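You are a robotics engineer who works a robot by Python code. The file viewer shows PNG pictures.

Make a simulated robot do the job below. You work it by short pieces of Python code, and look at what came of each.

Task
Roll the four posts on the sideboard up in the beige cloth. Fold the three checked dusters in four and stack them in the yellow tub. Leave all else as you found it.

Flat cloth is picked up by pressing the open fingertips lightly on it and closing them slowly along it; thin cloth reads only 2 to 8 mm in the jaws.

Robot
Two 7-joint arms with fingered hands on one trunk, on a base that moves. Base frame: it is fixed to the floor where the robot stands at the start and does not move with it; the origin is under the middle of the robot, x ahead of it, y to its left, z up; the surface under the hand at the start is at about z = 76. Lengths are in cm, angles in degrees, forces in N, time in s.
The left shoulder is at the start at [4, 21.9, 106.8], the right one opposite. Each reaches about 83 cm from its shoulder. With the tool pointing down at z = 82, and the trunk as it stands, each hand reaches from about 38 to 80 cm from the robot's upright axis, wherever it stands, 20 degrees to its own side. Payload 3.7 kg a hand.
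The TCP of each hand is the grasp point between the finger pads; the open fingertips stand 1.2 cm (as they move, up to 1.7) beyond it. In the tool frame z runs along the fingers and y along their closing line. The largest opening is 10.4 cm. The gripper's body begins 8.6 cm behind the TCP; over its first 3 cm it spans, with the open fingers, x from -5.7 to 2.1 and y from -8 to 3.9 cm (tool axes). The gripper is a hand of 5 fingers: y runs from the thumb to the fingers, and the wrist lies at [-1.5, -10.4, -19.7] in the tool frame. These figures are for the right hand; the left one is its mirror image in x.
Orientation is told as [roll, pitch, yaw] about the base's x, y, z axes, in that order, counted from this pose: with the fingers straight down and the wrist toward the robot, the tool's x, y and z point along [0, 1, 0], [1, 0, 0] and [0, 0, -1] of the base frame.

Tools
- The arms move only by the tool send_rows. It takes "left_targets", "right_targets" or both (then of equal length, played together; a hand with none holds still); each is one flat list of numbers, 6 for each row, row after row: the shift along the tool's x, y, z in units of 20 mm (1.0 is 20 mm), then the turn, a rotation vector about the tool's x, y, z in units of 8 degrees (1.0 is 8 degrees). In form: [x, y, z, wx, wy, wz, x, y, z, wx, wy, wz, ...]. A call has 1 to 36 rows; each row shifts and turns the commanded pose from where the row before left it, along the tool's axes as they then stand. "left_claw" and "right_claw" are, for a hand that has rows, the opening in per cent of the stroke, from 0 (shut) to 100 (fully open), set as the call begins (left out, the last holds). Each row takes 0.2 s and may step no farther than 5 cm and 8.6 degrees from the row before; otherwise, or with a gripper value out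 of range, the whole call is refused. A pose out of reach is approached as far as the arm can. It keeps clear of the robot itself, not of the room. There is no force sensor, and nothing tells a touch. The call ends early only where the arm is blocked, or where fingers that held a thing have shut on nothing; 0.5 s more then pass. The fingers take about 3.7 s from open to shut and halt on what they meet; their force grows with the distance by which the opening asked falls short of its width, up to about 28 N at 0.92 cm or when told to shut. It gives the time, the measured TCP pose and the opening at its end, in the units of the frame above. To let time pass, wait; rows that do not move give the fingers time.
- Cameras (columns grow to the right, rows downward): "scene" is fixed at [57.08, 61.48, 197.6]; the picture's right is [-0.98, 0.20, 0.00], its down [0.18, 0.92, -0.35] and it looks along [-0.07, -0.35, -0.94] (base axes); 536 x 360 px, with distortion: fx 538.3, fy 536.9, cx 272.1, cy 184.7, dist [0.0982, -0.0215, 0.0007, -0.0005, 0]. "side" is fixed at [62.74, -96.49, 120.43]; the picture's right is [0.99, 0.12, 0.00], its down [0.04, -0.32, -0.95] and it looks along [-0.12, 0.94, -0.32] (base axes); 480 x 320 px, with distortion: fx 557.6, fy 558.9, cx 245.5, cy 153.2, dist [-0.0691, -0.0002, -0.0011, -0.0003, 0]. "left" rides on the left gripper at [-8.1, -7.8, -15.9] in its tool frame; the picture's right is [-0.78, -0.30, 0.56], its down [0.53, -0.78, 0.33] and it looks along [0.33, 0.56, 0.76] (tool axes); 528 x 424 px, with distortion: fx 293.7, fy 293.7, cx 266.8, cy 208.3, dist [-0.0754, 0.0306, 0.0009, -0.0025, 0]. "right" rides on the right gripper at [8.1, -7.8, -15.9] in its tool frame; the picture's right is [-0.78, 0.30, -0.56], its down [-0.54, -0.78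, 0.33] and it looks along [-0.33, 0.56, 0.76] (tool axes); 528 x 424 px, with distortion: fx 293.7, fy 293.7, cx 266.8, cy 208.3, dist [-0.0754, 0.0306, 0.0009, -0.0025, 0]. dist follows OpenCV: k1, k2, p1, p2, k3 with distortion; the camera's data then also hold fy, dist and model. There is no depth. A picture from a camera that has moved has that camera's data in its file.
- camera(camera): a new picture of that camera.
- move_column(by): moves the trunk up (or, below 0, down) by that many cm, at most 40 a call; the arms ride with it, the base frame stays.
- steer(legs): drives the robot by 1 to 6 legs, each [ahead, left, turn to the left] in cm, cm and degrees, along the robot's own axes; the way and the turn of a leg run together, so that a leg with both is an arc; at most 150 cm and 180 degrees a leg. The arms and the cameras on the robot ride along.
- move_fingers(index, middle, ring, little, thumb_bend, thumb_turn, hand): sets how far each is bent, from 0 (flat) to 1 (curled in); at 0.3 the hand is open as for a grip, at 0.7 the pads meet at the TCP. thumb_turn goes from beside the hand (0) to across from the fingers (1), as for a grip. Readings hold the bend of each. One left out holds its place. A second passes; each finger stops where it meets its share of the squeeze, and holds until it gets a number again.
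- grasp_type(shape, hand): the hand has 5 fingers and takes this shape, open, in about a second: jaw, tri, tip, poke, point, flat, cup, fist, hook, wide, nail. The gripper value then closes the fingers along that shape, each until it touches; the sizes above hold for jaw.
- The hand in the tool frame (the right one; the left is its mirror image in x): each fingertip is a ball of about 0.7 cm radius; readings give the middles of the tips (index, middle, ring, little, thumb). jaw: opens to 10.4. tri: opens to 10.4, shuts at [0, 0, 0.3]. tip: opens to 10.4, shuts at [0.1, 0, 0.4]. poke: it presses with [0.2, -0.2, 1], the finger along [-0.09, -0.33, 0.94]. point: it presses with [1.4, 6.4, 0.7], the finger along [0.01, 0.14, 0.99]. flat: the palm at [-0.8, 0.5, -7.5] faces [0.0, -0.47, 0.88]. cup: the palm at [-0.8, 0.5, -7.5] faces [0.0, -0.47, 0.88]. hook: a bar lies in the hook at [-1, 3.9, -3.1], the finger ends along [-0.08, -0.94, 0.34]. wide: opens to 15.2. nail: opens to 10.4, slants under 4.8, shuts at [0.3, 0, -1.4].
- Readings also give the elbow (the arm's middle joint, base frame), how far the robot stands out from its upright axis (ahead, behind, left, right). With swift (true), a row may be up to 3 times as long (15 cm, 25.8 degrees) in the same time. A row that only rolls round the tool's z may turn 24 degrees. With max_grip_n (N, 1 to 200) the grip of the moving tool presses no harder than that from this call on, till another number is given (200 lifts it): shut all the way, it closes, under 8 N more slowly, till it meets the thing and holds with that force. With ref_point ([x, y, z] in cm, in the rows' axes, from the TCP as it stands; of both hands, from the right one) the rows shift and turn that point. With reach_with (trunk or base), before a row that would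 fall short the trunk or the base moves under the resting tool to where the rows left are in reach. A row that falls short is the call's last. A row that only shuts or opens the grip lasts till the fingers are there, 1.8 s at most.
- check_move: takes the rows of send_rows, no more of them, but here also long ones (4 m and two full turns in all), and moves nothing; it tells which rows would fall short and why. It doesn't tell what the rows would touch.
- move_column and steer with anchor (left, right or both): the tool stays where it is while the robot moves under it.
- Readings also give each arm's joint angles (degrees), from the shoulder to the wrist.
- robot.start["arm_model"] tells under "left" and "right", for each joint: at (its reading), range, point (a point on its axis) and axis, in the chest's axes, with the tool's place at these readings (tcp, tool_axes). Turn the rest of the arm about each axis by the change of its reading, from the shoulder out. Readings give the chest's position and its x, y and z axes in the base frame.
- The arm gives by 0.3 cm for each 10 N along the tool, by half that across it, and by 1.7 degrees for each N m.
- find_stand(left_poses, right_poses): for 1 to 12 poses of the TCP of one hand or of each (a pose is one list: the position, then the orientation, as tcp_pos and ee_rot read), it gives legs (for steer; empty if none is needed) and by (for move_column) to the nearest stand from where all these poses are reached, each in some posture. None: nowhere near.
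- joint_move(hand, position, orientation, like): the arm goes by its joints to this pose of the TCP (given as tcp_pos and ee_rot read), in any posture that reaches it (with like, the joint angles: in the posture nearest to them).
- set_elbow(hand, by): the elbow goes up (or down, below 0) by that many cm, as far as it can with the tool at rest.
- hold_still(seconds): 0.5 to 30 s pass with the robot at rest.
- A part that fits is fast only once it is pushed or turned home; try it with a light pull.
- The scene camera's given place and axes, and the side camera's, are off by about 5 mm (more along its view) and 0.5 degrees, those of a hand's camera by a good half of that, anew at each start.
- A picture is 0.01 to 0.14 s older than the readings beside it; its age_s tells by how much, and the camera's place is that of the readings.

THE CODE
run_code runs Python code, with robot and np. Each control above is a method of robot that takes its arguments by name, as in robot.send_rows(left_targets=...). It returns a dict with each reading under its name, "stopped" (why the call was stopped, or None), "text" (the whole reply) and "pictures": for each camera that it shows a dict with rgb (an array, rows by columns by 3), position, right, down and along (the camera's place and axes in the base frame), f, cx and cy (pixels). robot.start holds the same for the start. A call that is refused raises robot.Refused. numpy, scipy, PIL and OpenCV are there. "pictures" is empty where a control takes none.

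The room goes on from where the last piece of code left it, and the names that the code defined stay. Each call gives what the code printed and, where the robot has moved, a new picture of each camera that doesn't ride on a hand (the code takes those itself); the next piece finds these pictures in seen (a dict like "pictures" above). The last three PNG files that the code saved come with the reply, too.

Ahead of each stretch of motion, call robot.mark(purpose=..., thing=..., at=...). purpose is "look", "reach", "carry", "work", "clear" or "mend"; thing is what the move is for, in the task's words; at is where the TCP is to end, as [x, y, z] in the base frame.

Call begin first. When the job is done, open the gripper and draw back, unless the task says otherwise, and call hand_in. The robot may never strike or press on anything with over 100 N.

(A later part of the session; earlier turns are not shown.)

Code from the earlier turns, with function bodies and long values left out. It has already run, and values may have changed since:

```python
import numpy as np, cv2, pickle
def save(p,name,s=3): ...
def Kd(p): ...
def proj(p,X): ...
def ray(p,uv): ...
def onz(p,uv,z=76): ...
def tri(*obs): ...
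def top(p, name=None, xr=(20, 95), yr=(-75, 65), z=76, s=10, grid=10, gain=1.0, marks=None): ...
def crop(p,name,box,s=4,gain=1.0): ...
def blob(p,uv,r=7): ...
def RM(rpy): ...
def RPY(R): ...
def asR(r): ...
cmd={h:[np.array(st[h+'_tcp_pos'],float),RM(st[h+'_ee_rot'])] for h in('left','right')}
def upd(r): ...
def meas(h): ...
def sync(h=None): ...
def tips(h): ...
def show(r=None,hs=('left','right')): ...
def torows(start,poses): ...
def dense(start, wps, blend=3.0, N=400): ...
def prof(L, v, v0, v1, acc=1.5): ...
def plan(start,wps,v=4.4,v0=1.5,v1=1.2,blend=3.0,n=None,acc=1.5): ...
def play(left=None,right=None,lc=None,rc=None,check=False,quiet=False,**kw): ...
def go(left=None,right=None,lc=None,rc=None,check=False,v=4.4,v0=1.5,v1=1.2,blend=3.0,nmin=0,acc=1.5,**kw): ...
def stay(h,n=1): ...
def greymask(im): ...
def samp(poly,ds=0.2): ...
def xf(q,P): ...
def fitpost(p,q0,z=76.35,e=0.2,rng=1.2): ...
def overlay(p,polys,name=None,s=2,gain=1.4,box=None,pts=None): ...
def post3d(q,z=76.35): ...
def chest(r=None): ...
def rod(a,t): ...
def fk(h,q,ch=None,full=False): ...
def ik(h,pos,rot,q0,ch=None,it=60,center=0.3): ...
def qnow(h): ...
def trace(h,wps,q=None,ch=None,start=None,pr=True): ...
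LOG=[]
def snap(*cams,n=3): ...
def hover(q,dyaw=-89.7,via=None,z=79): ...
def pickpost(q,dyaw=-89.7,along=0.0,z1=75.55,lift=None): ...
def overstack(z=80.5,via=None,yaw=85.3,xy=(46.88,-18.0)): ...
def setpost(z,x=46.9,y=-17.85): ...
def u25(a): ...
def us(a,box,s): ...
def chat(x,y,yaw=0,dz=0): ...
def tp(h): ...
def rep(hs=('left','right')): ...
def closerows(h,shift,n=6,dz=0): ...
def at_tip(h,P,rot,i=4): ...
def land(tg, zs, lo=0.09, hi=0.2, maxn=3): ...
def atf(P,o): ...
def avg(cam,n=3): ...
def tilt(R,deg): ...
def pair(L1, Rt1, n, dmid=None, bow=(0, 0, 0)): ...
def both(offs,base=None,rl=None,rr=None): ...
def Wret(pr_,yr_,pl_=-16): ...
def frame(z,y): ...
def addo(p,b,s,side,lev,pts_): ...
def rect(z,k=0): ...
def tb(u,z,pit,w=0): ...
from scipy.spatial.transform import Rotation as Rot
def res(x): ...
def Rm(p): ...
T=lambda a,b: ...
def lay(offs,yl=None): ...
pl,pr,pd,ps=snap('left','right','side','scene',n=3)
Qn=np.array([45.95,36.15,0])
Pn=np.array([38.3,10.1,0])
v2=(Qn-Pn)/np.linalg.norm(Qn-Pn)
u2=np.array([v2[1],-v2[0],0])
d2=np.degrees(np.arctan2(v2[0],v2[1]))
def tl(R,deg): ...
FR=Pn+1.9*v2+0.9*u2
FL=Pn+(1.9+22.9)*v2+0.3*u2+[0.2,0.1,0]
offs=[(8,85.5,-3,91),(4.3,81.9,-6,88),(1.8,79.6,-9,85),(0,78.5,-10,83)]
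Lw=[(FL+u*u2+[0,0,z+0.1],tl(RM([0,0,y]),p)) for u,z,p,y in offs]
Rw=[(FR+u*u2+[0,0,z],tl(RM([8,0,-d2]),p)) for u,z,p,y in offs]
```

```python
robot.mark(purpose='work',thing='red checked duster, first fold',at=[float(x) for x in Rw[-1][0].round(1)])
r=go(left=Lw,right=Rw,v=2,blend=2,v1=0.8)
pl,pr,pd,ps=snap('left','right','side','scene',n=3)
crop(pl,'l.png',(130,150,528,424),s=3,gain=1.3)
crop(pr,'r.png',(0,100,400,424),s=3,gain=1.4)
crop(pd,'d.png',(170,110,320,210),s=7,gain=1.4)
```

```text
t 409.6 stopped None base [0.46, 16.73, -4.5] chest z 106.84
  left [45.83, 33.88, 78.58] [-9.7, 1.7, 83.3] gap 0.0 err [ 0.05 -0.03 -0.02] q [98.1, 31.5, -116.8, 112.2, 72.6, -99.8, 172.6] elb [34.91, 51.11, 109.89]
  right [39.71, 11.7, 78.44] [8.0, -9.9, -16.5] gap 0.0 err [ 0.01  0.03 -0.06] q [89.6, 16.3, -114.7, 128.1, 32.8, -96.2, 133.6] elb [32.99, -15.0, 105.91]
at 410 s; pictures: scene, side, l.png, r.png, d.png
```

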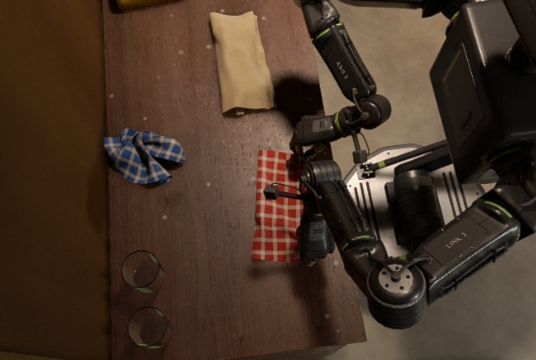

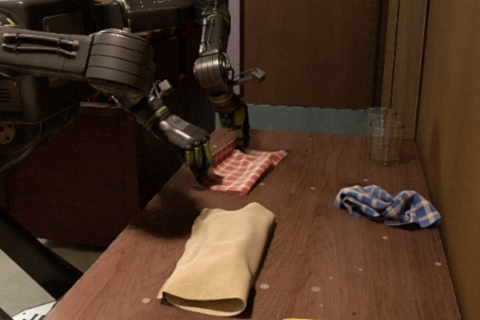

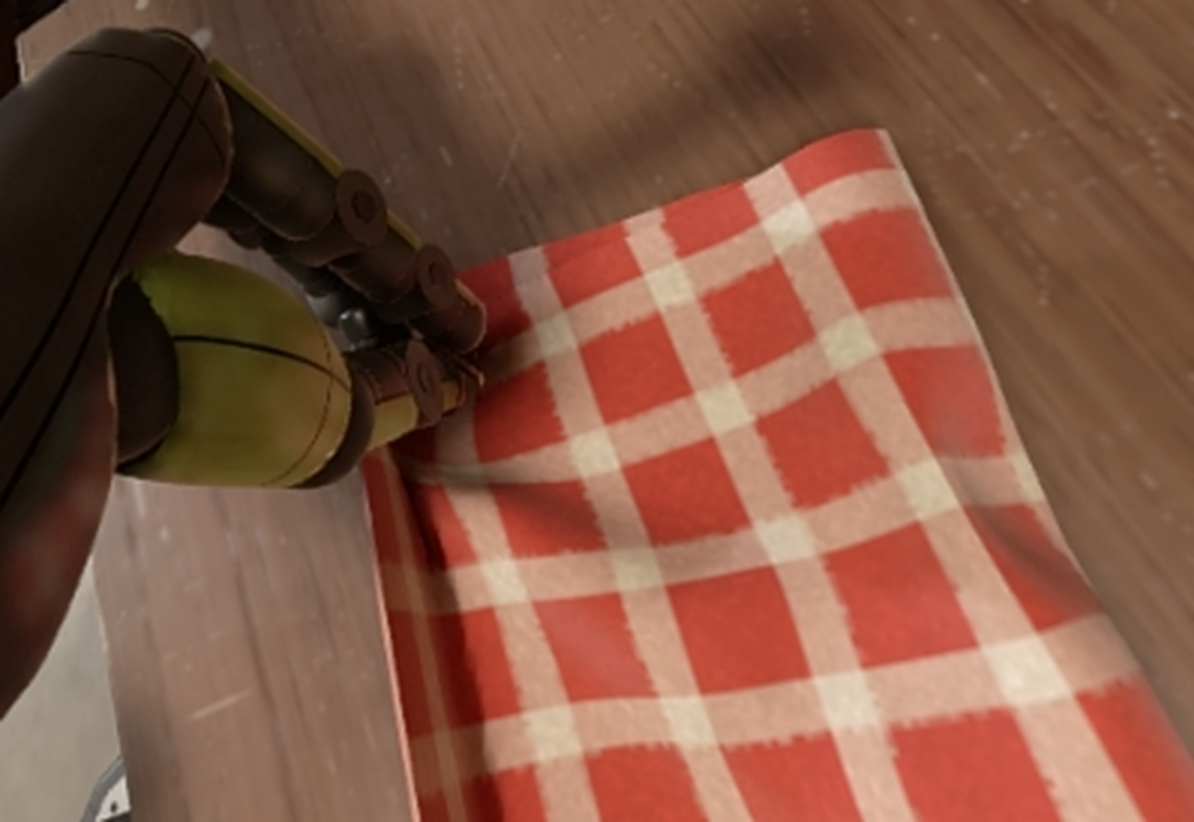

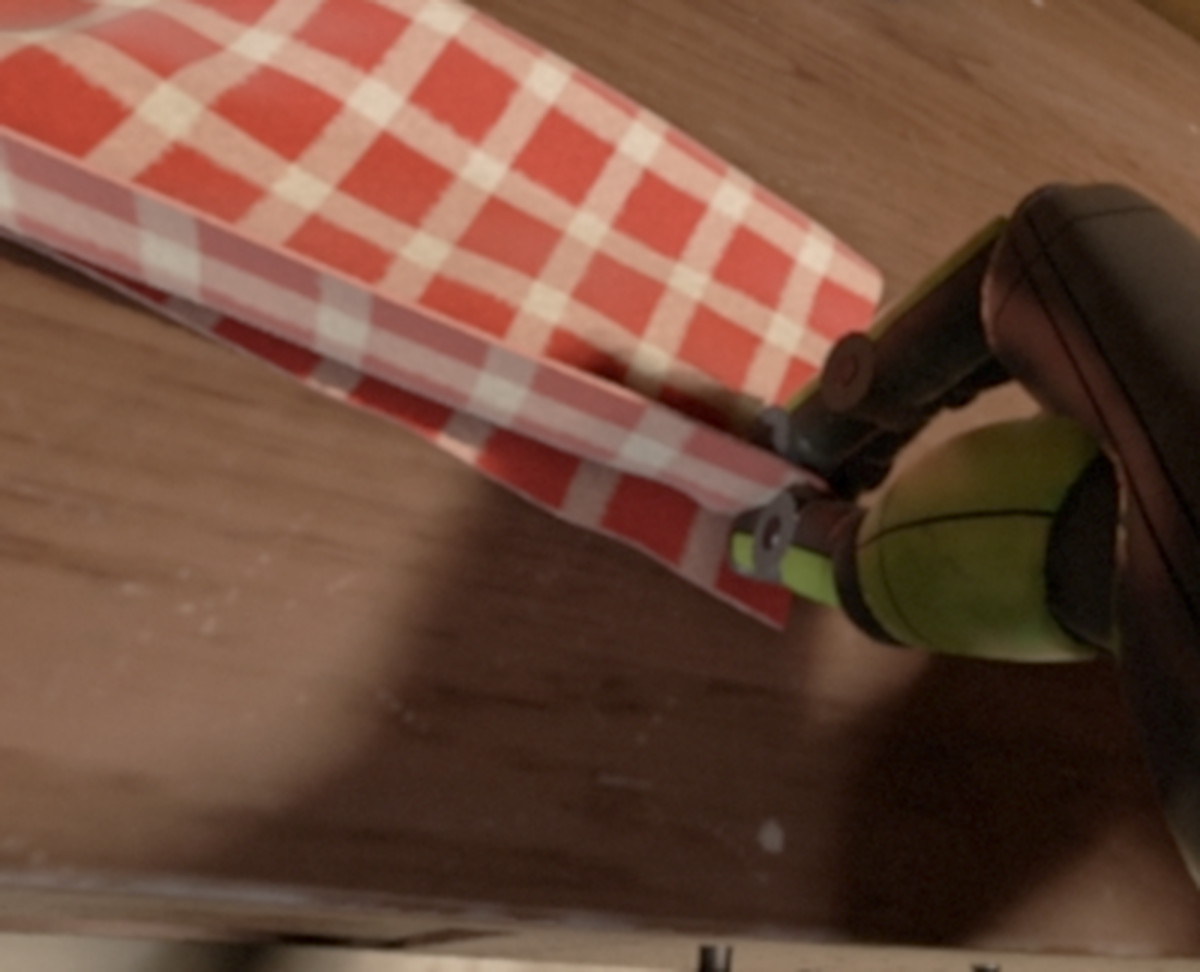

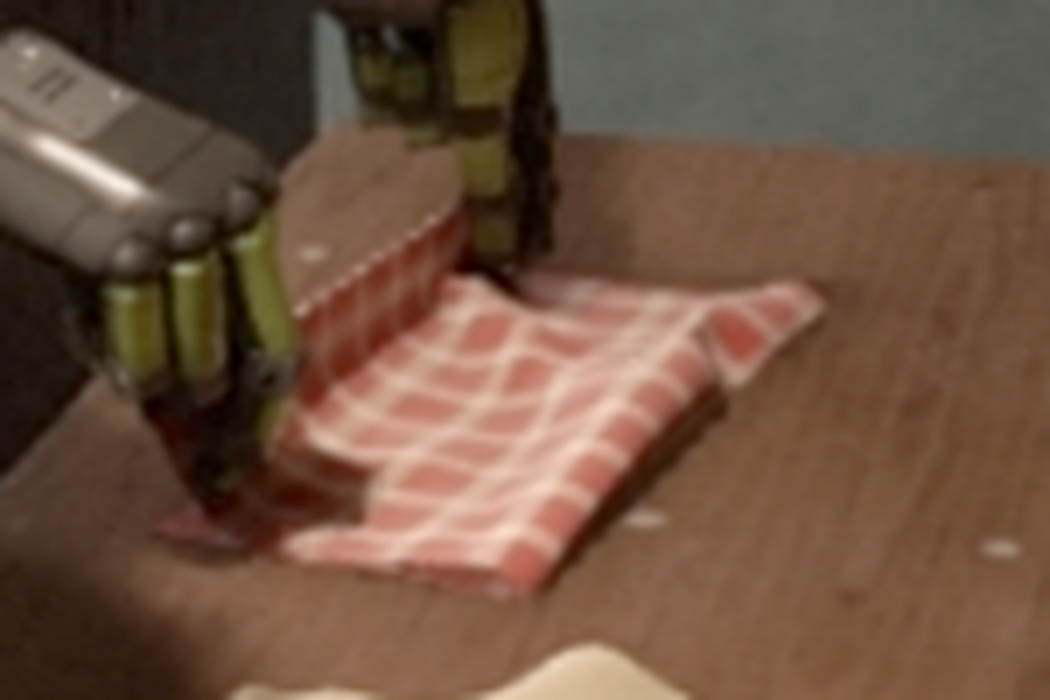

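```python
def uv_(X): return np.array([(X-Pn)@u2,(X-Pn)@v2]).round(1)
bl=(130,150,528,424); brr=(0,100,400,424)
print('left cam')
for row in [[(550,335),(668,285),(785,222)],[(597,455),(722,408),(848,343)],[(500,582),(637,568),(787,540),(930,487)],[(552,735),(685,722),(845,703),(1025,672)]]:
    print([uv_(onz(pl,us(a,bl,3),77.0)) for a in row])
print('right cam')
for row in [[(650,368),(690,285),(730,197)],[(543,303),(587,228),(640,143)],[(425,250),(483,172),(545,80)],[(300,188),(377,102),(440,15)],[(783,333),(815,255)]]:
    print([uv_(onz(pr,us(a,brr,3),77.0)) for a in row])
print('P',uv_(onz(pr,us((783,628),brr,3),76.5)), uv_(onz(pr,us((460,455),brr,3),76.5)))
top(ps,'t.png',xr=(30,65),yr=(0,45),z=76.8,s=22,grid=5,gain=1.3)
```

```text
left cam
[array([ 3. , 24.7]), array([ 5.8, 25. ]), array([ 8.6, 25.5])]
[array([ 3.4, 21.9]), array([ 6.1, 22.1]), array([ 8.8, 22.7])]
[array([ 0.7, 19.9]), array([ 3.6, 19.6]), array([ 6.5, 19.5]), array([ 9.2, 19.8])]
[array([ 1.2, 17. ]), array([ 3.7, 16.9]), array([ 6.5, 16.7]), array([ 9.4, 16.7])]
right cam
[array([3.5, 5.8]), array([6.6, 5.7]), array([10.5,  5.7])]
[array([3.7, 8.7]), array([6.5, 8.7]), array([10.6,  8.7])]
[array([ 3.4, 11.5]), array([ 6.4, 11.6]), array([10.8, 11.9])]
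[array([ 3.3, 14.4]), array([ 6.7, 14.6]), array([10.9, 15.2])]
[array([6.7, 2.9]), array([10.3,  2.7])]
P [-0.9  0.6] [-0.5  8.5]
at 410 s; pictures: t.png
```

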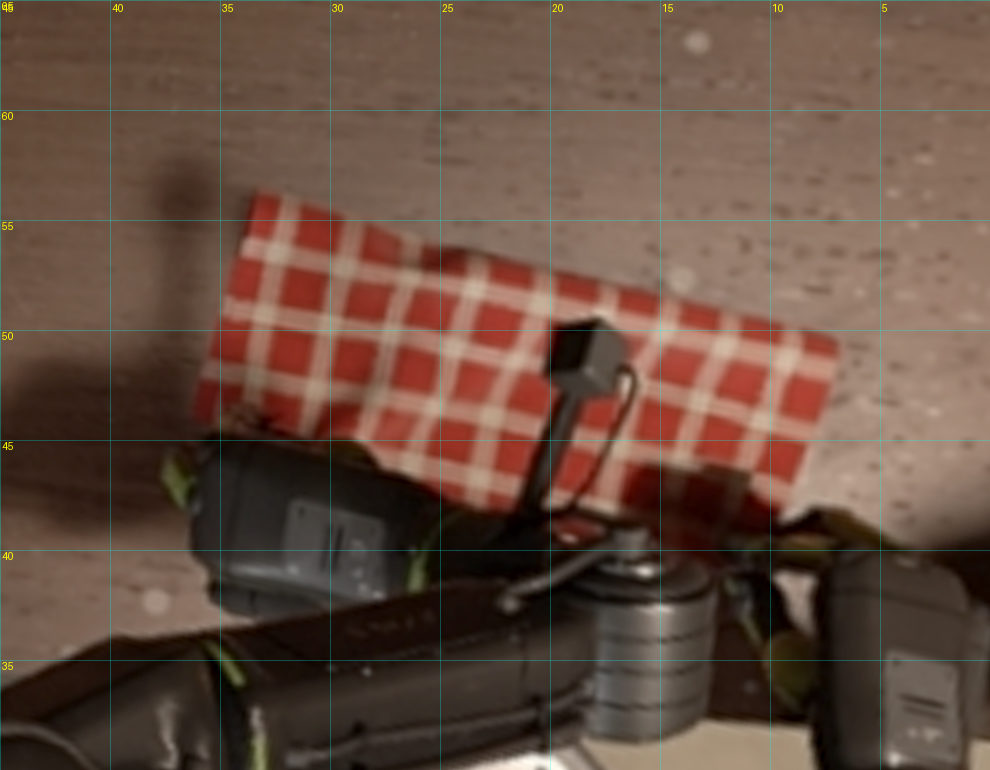

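```python
for a in [(783,628),(690,578),(600,527),(460,455),(340,397),(210,333),(100,283),(10,240)]:
    print(uv_(onz(pr,us(a,brr,3),76.5)))
crop(pr,'r.png',(0,130,150,260),s=7,gain=2.0)
crop(pl,'l.png',(220,220,340,424),s=5,gain=2.2)
crop(pd,'d.png',(190,125,270,195),s=12,gain=2.0)
for z in (79,80,81):
    print(z,[uv_(onz(pl,us(a,bl,3),z)) for a in [(365,460),(385,620),(412,815)]],[uv_(onz(pr,us(a,brr,3),z)) for a in [(0,128),(200,215),(500,345),(780,465)]])
```

```text
[-0.9  0.6]
[-0.7  3. ]
[-0.6  5.3]
[-0.5  8.5]
[-0.5 11.2]
[-0.6 13.9]
[-0.7 16. ]
[-0.7 17.6]
79 [array([-1. , 22.6]), array([-1. , 19.5]), array([-1. , 16.3])] [array([-0.2, 17.8]), array([ 0.1, 14.5]), array([0.6, 8.9]), array([1.3, 2.6])]
80 [array([-0.5, 22.3]), array([-0.6, 19.4]), array([-0.6, 16.4])] [array([-0.9, 17.1]), array([-0.6, 14.1]), array([-0.1,  8.8]), array([0.5, 3. ])]
81 [array([-0.1, 22.1]), array([-0.1, 19.4]), array([-0.1, 16.5])] [array([-1.5, 16.5]), array([-1.3, 13.6]), array([-0.8,  8.7]), array([-0.2,  3.3])]
at 410 s; pictures: r.png, l.png, d.png
```

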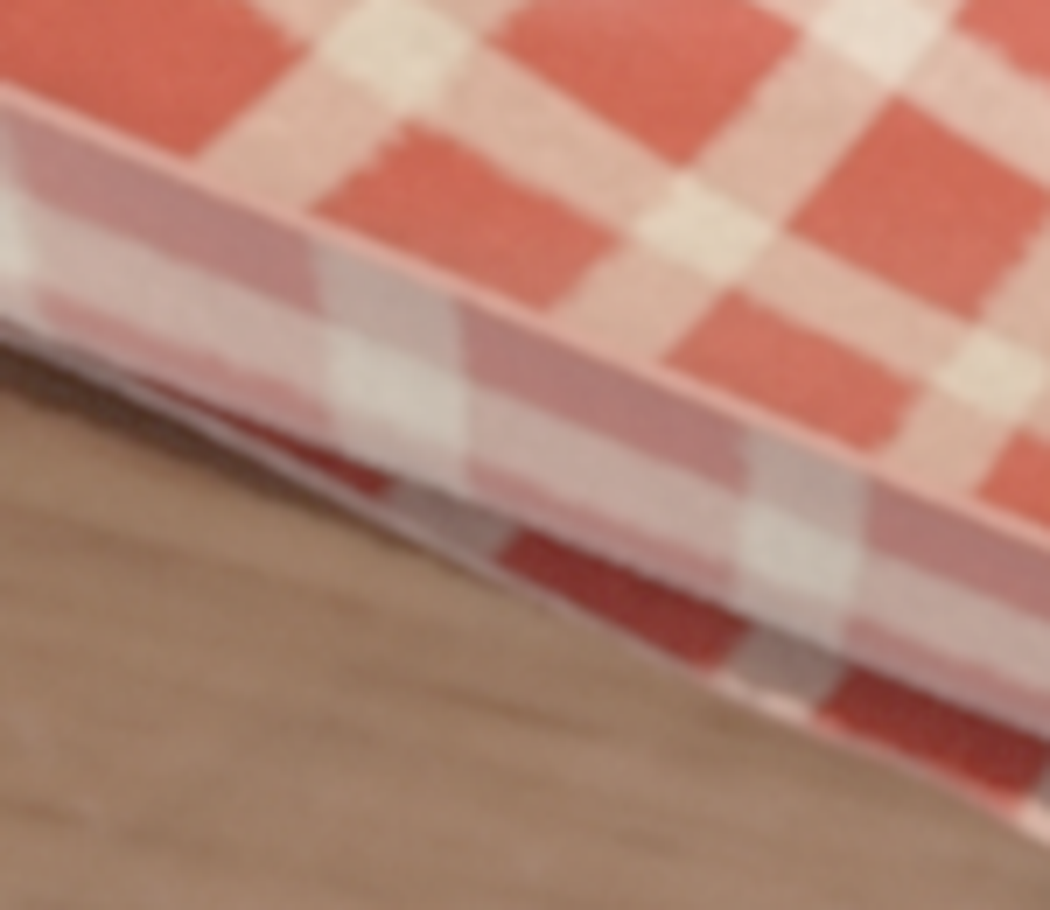

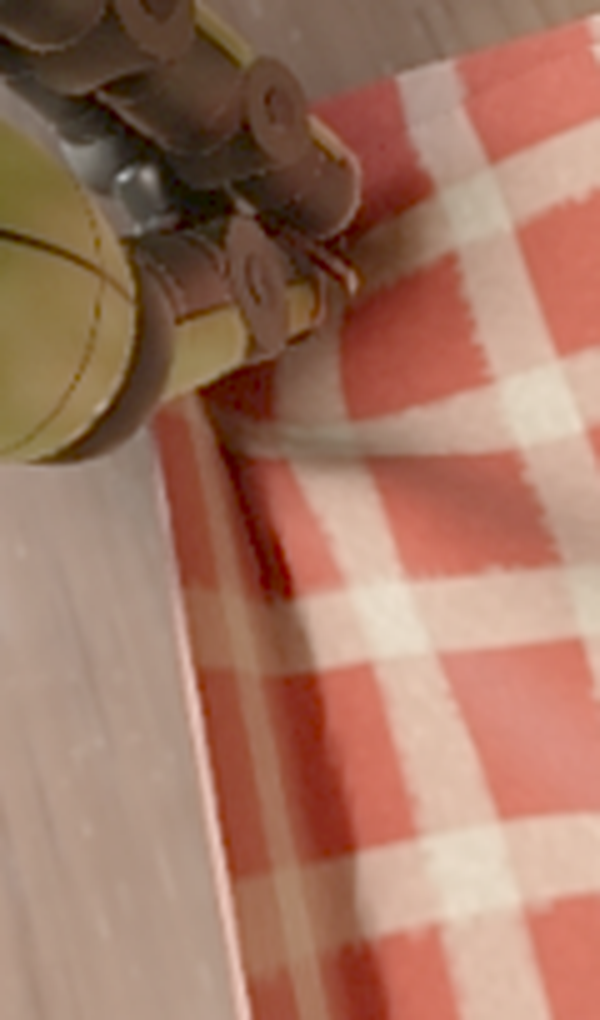

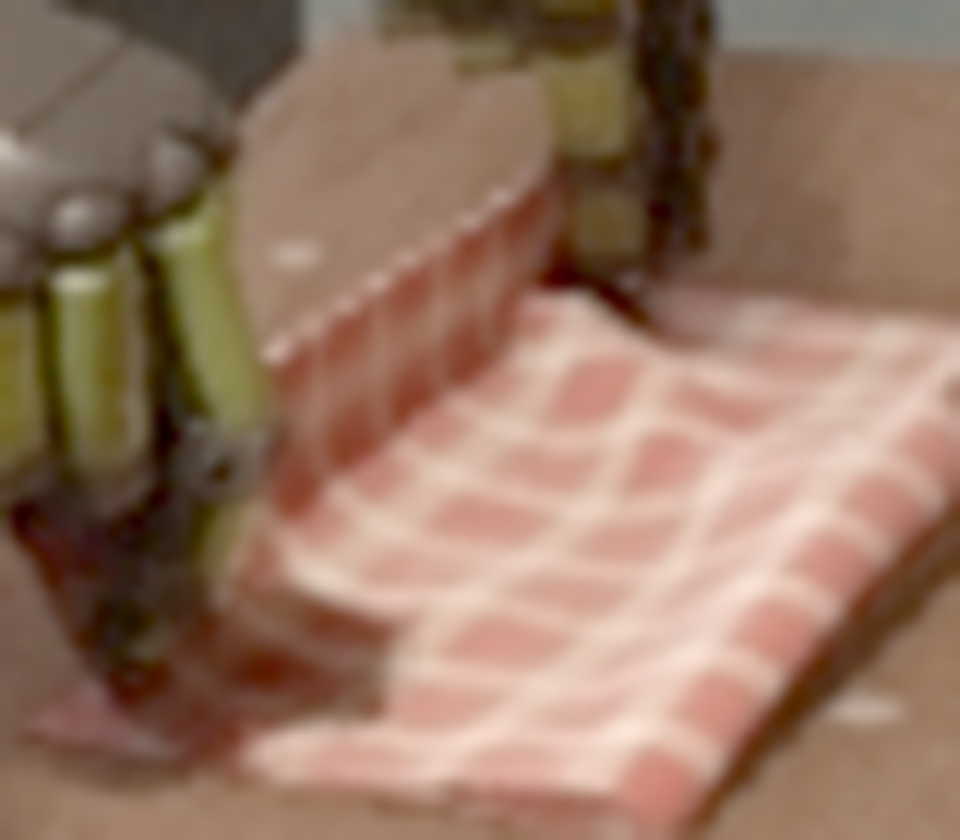

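```python
sL,sR=3.7,3.3
def lay2(offs):
    L=[(FL+(u+k*sL)*u2+[0,0,z+0.1],tl(RM([0,0,y]),p)) for u,k,z,p,y in offs]
    R=[(FR+(u+k*sR)*u2+[0,0,z],tl(RM([8,0,-d2]),p)) for u,k,z,p,y in offs]
    return L,R
La,Ra=lay2([(3.5,0.15,82,-8,87),(8,0.4,86.3,-4,90),(10,1,87.2,-2,91)])
Lb,Rb=lay2([(8,1,85.3,-4,91),(4.3,1,81.9,-8,89),(1.8,1,79.6,-11,86),(0,1,78.4,-12,85)])
c=go(left=La+Lb,right=Ra+Rb,v=2,check=True,blend=1.0)
if 'every row' in c['text'] and 'short' not in c['text']:
    robot.mark(purpose='mend',thing='red checked duster, first fold',at=[float(x) for x in Rb[-1][0].round(1)])
    r=go(left=La+Lb,right=Ra+Rb,v=2,blend=1.0,v1=0.8)
    pl,pr,pd,ps=snap('left','right','side','scene',n=3)
    crop(pl,'l.png',(130,150,528,424),s=3,gain=1.3)
    crop(pr,'r.png',(0,100,400,424),s=3,gain=1.4)
    top(ps,'t.png',xr=(30,65),yr=(0,45),z=76.8,s=22,grid=5,gain=1.3)
```

```text
every row is in reach
left fingertips at the last pose, as now bent (base frame): [[50.4, 32.9, 78.3], [48.7, 33.3, 77.9], [45.6, 33.0, 84.5], [44.4, 33.1, 84.7], [49.3, 32.1, 78.1]]
right fingertips at the last pose, as now bent (base frame): [[43.5, 11.6, 78.1], [42.9, 9.9, 77.9], [40.2, 7.9, 84.3], [39.7, 6.8, 84.5], [42.3, 11.0, 77.8]]
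t 413.2 stopped None base [0.46, 16.73, -4.5] chest z 106.68
  left [49.43, 32.86, 78.49] [-11.8, 2.5, 85.0] gap 0.0 err [ 0.1  -0.01 -0.01] q [100.0, 27.7, -119.3, 104.5, 74.0, -95.4, 171.0] elb [35.6, 49.19, 110.8]
  right [42.86, 10.71, 78.38] [8.1, -11.7, -16.3] gap 0.0 err [-0.01 -0.03 -0.02] q [90.2, 18.9, -115.0, 124.5, 30.4, -92.0, 129.8] elb [32.49, -16.4, 106.02]
at 413 s; pictures: scene, side, l.png, r.png, t.png
```

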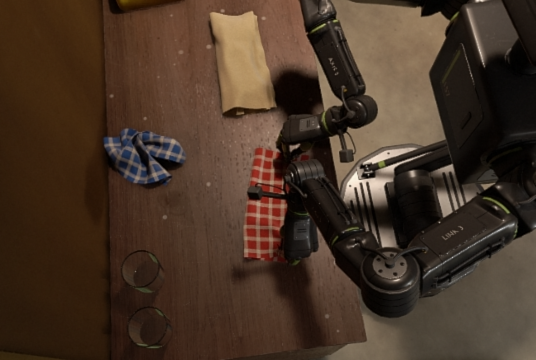

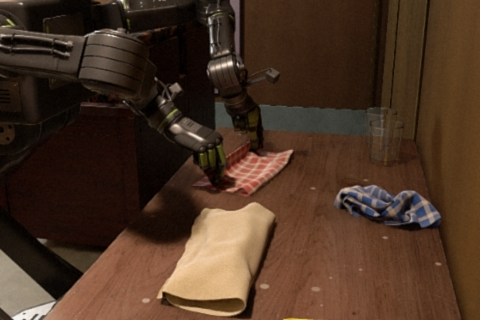

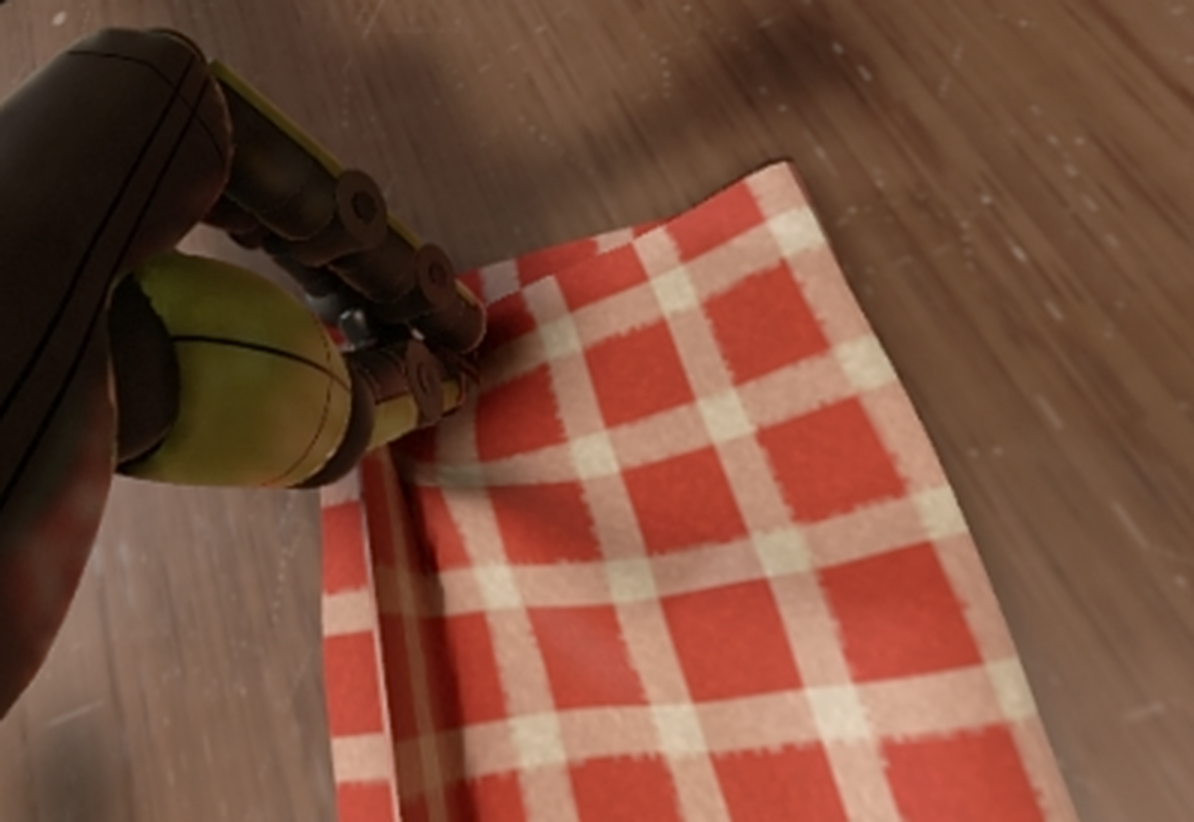

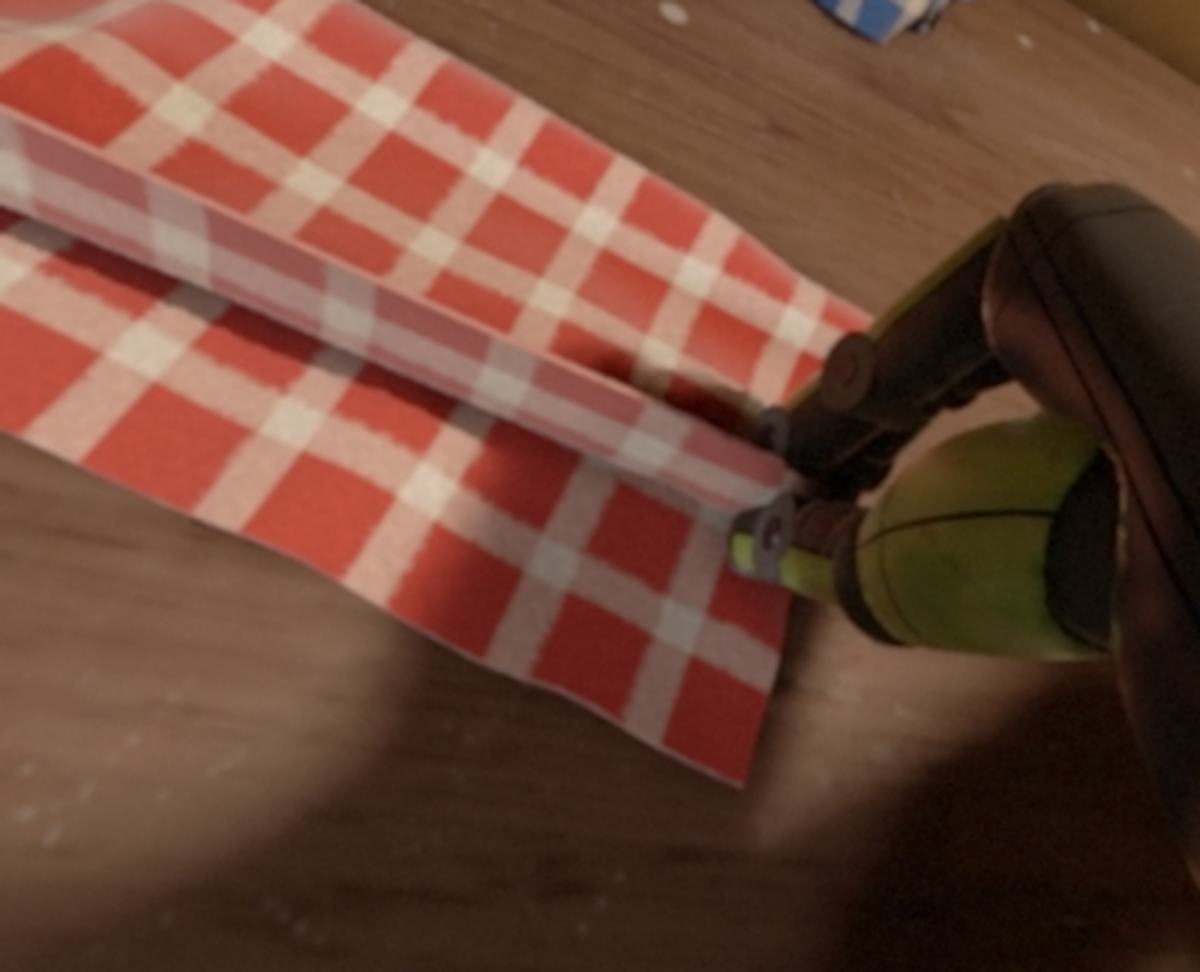

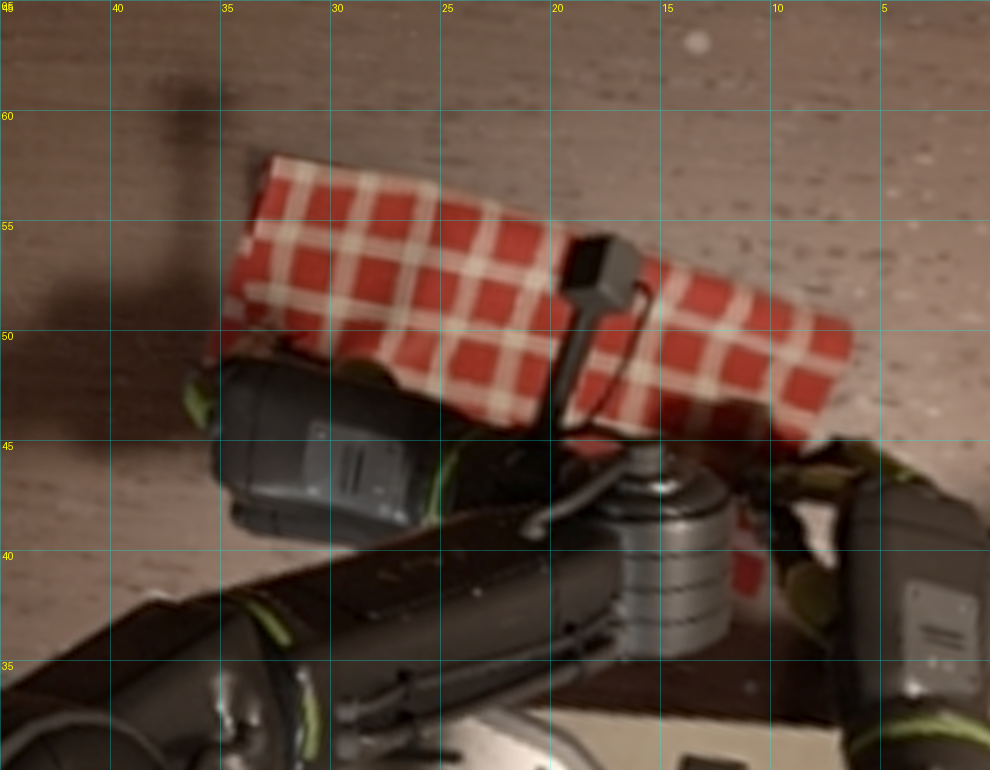

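```python
Lc,Lr=cmd['left']; Rc,Rr=cmd['right']
C=Pn+6.2*u2+13.6*v2
Lw=[(Lc+[0,0.3,4],Lr),(np.array([47,42,93.]),RM([0,0,50])),(np.array([43,48,99.]),RM([0,0,-15]))]
Rw=[(Rc+[0,0,4]+0.5*u2,Rr),(np.array([44.5,13,86.5]),RM([4,-5,15])),(np.r_[C[:2],86],RM([0,0,90-d2]))]
robot.mark(purpose='clear',thing='red checked duster, first fold',at=[float(x) for x in (Rc+[0,0,4]).round(1)])
r=play(stay('left',6),stay('right',6),lc=34,rc=34)
c=go(left=Lw,right=Rw,check=True,blend=2)
if 'short' not in c['text']:
    robot.mark(purpose='reach',thing='red checked duster, second fold',at=[float(C[0]),float(C[1]),77.1])
    r=go(left=Lw,right=Rw,blend=2,v0=1.0,rc=62)
pr,pd,ps=snap('right','side','scene',n=3)
crop(pr,'r.png',(0,0,528,424),s=2,gain=1.3)
crop(pd,'d.png',(170,110,320,210),s=7,gain=1.4)
top(ps,'t.png',xr=(30,65),yr=(0,45),z=76.8,s=22,grid=5,gain=1.3)
```

```text
t 415.2 stopped None base [0.46, 16.73, -4.5] chest z 106.68
  left [49.44, 32.86, 78.51] [-11.7, 2.5, 85.0] gap 3.72 err [ 0.11 -0.01  0.01] q [100.0, 27.7, -119.3, 104.4, 74.2, -95.4, 170.8] elb [35.6, 49.19, 110.8]
  right [42.85, 10.66, 78.37] [8.1, -12.1, -16.3] gap 3.58 err [-0.02 -0.08 -0.03] q [90.1, 18.8, -115.2, 124.6, 30.0, -92.4, 130.0] elb [32.49, -16.3, 105.9]
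every row is in reach
left fingertips at the last pose, as now bent (base frame): [[45.2, 46.4, 98.7], [45.7, 48.2, 98.7], [43.0, 50.6, 104.7], [43.2, 51.7, 105.3], [40.5, 48.6, 98.8]]
right fingertips at the last pose, as now bent (base frame): [[48.0, 23.9, 85.5], [49.6, 23.4, 85.5], [50.3, 19.9, 91.4], [51.4, 19.5, 92.1], [47.3, 18.8, 85.6]]
t 419.1 stopped None base [0.46, 16.73, -4.5] chest z 106.64
  left [43.1, 48.04, 99.02] [-0.2, -0.1, -15.1] gap 3.72 err [0.1  0.04 0.02] q [133.9, 86.3, -109.5, 122.6, 89.0, -75.6, 27.2] elb [11.71, 69.42, 108.91]
  right [48.08, 21.41, 85.94] [0.3, 0.0, 73.5] gap 6.48 err [-0.    0.01 -0.06] q [98.4, 16.0, -103.1, 87.8, 105.8, -43.0, -11.4] elb [32.8, -14.7, 110.81]
at 419 s; pictures: scene, side, r.png, d.png, t.png
```

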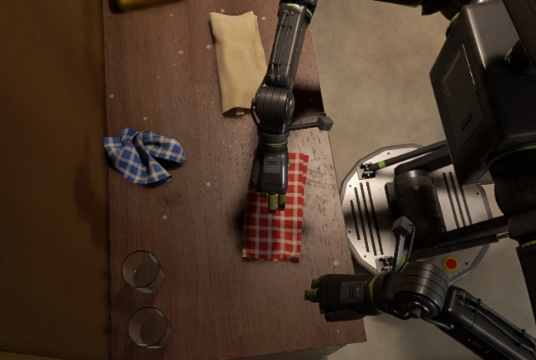

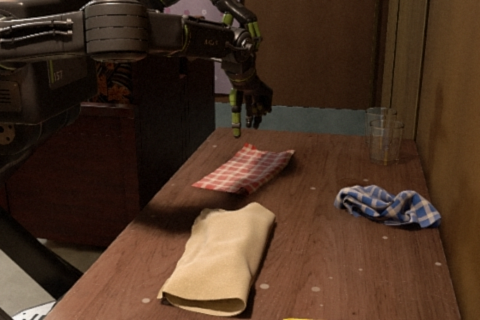

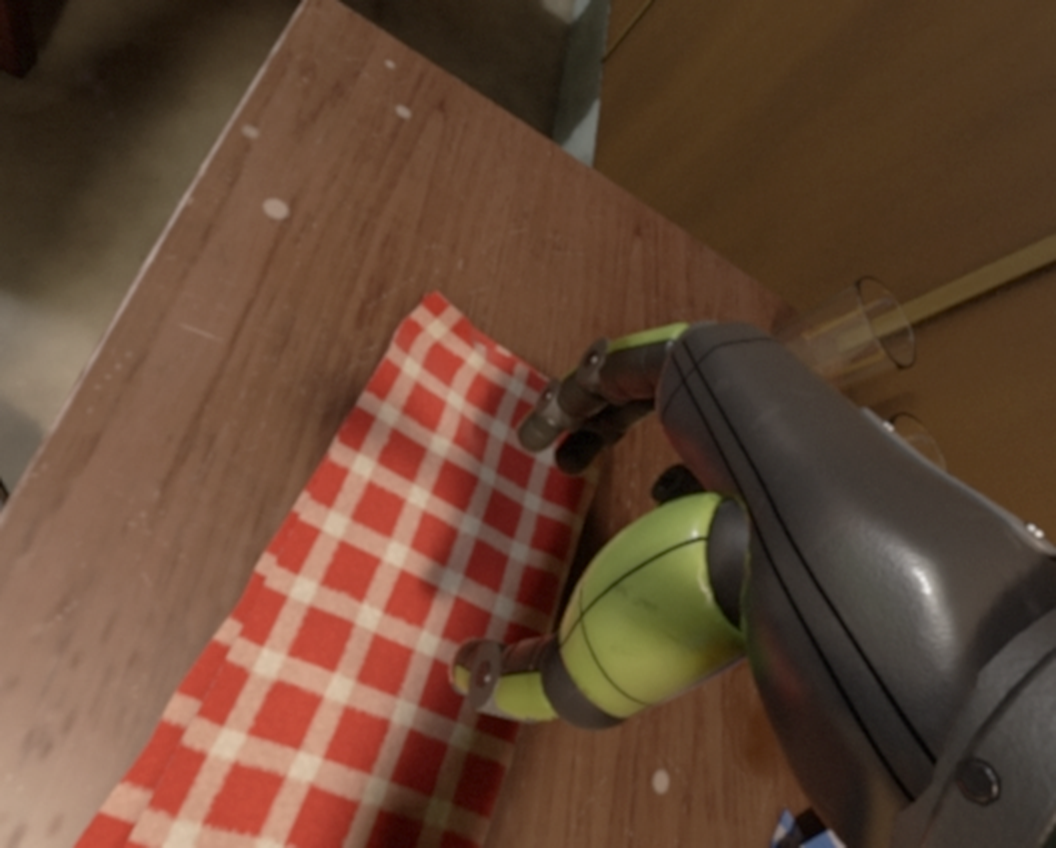

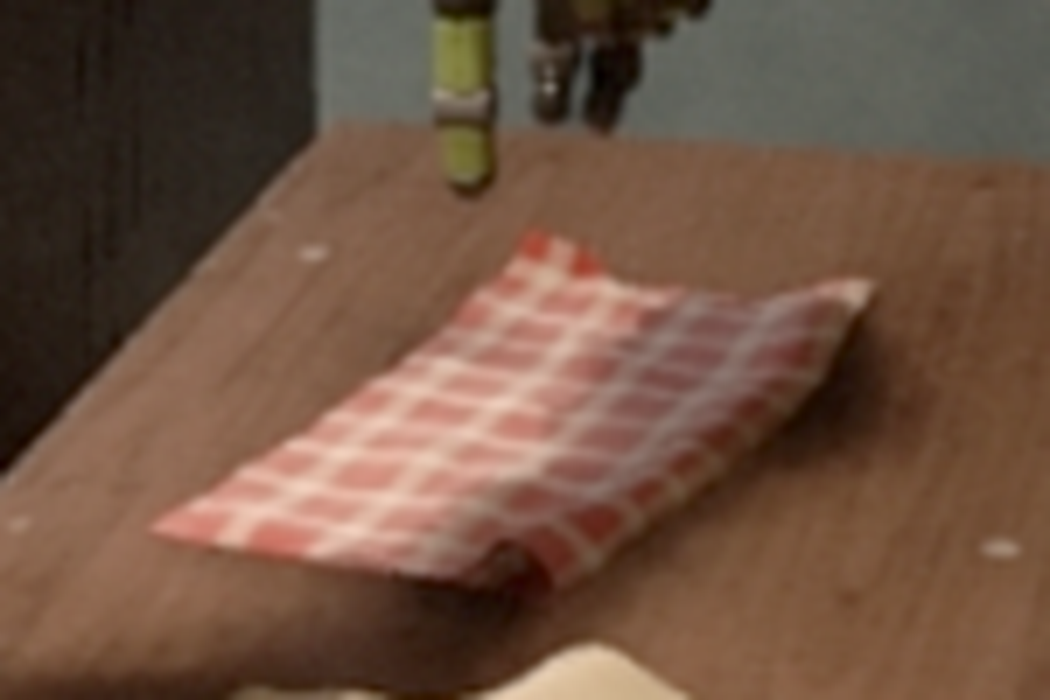

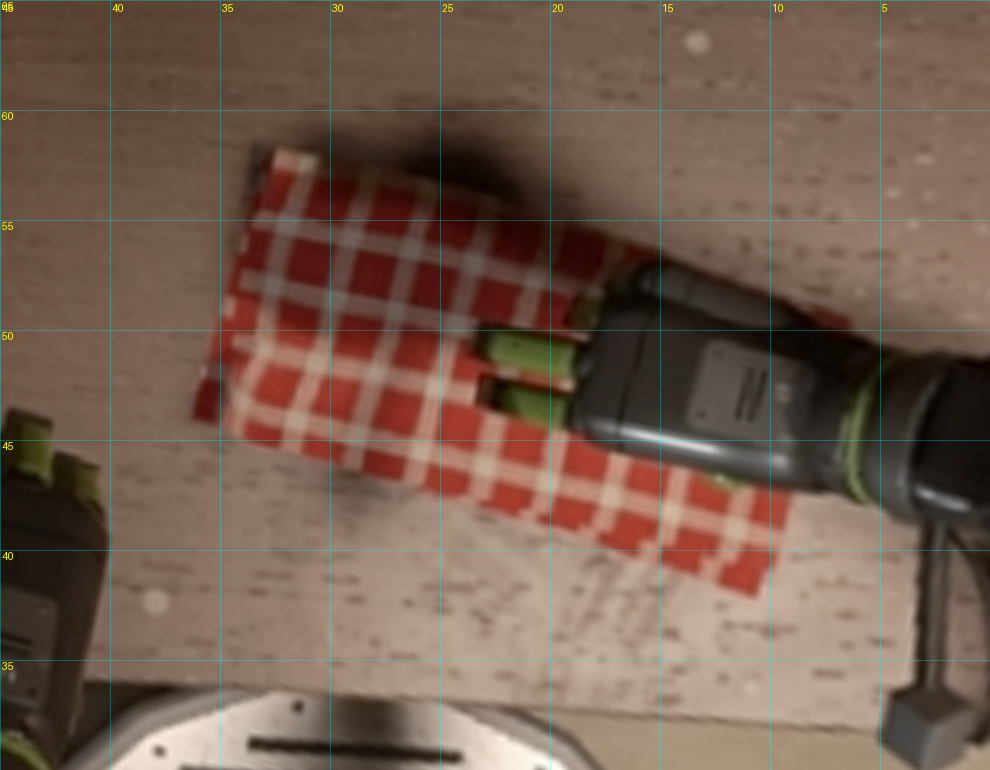

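```python
for a in [(432,291),(80,845),(260,565),(585,485),(485,845),(395,555),(368,617)]:
    print(a,uv_(onz(pr,np.array(a)/2,76.9)))
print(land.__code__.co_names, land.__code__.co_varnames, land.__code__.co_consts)
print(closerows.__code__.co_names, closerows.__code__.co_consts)
print([l for l in LOG[-5:]] if isinstance(LOG,list) else type(LOG))
```

```text
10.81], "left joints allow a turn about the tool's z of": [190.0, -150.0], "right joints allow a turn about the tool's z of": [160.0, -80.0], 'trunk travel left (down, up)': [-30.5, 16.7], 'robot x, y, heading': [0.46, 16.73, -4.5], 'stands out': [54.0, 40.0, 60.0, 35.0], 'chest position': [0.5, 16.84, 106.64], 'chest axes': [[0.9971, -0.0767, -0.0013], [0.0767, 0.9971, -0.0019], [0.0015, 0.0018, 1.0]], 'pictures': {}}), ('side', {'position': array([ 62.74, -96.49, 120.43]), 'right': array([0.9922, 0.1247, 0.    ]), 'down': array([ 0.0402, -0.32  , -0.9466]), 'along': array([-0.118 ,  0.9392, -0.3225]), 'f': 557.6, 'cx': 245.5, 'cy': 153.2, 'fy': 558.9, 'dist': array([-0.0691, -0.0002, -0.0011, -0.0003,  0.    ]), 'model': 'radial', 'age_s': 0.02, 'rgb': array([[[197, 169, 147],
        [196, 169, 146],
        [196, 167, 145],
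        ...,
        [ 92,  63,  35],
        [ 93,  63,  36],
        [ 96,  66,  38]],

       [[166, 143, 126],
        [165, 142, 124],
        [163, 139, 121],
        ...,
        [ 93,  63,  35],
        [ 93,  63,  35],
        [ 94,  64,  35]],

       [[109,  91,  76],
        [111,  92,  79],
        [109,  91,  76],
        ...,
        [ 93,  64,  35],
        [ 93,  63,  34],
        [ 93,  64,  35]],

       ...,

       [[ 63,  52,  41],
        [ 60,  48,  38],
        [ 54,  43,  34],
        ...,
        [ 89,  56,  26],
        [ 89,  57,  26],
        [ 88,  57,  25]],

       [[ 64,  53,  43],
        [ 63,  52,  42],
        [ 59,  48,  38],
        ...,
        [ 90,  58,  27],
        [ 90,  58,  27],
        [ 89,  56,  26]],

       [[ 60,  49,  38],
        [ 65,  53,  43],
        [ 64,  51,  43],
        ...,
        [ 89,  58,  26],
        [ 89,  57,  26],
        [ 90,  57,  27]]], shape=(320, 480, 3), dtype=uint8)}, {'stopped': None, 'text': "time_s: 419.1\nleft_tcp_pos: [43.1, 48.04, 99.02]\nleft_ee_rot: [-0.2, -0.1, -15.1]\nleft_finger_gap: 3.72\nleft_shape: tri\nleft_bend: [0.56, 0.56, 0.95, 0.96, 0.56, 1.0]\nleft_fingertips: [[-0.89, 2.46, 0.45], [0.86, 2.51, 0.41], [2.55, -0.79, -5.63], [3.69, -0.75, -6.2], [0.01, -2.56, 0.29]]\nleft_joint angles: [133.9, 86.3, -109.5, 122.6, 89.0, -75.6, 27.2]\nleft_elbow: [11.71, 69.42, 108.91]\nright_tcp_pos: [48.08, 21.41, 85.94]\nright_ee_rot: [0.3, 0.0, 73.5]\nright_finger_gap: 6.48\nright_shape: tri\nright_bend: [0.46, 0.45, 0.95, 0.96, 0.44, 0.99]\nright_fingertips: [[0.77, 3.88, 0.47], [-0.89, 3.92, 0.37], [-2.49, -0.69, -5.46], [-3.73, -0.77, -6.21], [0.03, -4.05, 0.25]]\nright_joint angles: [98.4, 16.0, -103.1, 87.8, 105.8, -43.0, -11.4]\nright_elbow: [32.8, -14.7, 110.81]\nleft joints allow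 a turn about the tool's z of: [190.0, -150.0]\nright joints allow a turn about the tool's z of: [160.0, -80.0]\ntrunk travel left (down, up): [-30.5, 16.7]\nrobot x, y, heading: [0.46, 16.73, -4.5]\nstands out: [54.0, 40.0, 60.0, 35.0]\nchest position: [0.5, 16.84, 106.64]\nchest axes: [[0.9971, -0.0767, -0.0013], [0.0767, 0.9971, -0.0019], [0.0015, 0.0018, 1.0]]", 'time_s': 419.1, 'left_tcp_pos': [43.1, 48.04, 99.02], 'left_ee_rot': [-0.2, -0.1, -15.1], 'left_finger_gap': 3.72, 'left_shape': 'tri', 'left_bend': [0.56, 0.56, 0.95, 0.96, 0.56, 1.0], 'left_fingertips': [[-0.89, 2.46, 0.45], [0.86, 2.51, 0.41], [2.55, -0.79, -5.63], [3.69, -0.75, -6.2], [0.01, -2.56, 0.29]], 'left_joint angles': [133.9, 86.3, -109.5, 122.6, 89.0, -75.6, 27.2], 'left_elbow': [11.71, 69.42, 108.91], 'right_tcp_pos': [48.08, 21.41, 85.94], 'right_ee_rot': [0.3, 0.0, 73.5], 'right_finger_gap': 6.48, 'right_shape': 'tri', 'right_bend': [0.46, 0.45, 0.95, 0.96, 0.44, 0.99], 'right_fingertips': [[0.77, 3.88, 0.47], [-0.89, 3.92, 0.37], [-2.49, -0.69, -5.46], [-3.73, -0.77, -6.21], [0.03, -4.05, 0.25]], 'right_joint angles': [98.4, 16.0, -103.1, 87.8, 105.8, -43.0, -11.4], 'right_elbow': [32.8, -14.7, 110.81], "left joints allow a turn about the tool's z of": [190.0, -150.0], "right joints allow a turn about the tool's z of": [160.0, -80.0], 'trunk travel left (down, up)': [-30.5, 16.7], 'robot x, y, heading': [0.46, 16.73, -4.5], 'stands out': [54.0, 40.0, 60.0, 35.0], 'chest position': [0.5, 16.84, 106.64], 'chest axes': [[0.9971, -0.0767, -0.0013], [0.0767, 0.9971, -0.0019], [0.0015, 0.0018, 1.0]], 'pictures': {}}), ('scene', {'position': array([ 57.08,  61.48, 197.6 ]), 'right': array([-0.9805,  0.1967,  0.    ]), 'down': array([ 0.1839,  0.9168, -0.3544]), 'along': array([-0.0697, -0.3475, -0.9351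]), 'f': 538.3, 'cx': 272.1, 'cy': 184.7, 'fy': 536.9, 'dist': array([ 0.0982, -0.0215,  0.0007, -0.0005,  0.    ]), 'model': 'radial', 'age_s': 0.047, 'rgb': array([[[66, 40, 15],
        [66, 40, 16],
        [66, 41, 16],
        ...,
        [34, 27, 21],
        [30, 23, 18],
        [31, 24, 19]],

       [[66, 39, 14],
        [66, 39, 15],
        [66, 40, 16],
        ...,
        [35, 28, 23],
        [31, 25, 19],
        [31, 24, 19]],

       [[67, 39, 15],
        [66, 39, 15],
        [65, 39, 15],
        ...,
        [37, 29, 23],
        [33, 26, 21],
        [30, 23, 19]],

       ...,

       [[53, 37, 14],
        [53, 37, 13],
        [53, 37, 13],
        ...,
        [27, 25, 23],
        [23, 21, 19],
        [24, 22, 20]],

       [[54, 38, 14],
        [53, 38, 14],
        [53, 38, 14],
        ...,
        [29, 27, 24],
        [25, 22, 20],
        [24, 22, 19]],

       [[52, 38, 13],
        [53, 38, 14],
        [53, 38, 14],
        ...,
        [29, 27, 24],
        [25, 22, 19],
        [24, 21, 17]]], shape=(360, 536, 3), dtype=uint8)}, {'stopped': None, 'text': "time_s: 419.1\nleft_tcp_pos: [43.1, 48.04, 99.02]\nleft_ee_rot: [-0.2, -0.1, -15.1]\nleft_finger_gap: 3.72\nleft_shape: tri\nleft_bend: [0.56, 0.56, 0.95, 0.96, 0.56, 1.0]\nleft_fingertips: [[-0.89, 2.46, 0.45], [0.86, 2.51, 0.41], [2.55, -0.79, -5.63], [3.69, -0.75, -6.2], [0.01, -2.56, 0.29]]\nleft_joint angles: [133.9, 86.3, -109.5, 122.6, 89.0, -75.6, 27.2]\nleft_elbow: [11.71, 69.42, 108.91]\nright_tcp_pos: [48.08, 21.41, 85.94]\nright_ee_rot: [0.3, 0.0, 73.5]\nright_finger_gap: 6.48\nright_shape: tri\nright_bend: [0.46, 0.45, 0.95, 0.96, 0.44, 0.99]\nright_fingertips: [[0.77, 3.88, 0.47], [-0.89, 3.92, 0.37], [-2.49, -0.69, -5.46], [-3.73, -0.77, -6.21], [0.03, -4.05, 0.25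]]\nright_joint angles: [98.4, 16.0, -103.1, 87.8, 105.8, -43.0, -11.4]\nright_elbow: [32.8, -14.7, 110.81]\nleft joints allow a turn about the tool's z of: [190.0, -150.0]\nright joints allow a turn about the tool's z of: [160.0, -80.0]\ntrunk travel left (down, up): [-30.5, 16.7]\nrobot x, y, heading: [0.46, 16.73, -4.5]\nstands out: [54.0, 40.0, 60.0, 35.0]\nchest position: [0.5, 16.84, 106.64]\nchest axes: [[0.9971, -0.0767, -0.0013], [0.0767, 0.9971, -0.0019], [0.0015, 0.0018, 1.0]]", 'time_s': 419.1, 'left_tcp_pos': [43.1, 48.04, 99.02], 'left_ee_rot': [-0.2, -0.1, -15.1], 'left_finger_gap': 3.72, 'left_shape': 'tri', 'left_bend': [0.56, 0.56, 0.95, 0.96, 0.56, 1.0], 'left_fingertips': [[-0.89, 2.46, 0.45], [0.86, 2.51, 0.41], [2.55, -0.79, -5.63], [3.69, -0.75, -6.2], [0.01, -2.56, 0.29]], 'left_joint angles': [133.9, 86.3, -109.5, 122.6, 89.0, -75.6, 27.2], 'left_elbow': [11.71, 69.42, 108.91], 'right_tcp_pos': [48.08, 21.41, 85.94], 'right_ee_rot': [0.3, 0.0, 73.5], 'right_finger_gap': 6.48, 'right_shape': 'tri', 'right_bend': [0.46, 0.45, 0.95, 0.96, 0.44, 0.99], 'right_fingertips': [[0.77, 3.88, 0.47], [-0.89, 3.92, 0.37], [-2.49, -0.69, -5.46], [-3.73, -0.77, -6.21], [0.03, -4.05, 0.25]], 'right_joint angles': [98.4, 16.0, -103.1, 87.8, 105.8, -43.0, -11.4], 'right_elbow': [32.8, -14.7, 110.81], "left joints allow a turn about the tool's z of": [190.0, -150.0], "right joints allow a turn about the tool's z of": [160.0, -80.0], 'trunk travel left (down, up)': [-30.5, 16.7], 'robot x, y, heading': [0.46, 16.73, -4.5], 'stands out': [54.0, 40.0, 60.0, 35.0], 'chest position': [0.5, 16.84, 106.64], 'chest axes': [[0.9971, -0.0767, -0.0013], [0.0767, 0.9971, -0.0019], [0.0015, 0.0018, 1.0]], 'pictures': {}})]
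at 419 s; pictures: none, as the robot has not moved
```

```python
for a in [(432,291),(80,845),(260,565),(585,485),(485,845),(395,555),(368,617)]:
    print(a,uv_(onz(pr,np.array(a)/2,76.9)))
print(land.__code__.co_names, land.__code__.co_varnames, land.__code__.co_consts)
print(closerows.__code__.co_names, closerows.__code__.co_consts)
```

```text
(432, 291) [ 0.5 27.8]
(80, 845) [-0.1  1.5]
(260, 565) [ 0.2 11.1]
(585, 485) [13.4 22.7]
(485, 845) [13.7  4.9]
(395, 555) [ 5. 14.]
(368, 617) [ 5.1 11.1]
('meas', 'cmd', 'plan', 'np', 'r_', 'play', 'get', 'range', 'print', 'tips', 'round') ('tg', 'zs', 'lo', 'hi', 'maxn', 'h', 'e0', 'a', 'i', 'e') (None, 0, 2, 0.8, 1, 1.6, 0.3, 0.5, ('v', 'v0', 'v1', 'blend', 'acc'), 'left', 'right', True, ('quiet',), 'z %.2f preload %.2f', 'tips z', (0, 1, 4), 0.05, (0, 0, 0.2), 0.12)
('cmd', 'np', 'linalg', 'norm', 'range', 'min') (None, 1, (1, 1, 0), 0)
at 419 s; pictures: none, as the robot has not moved
```

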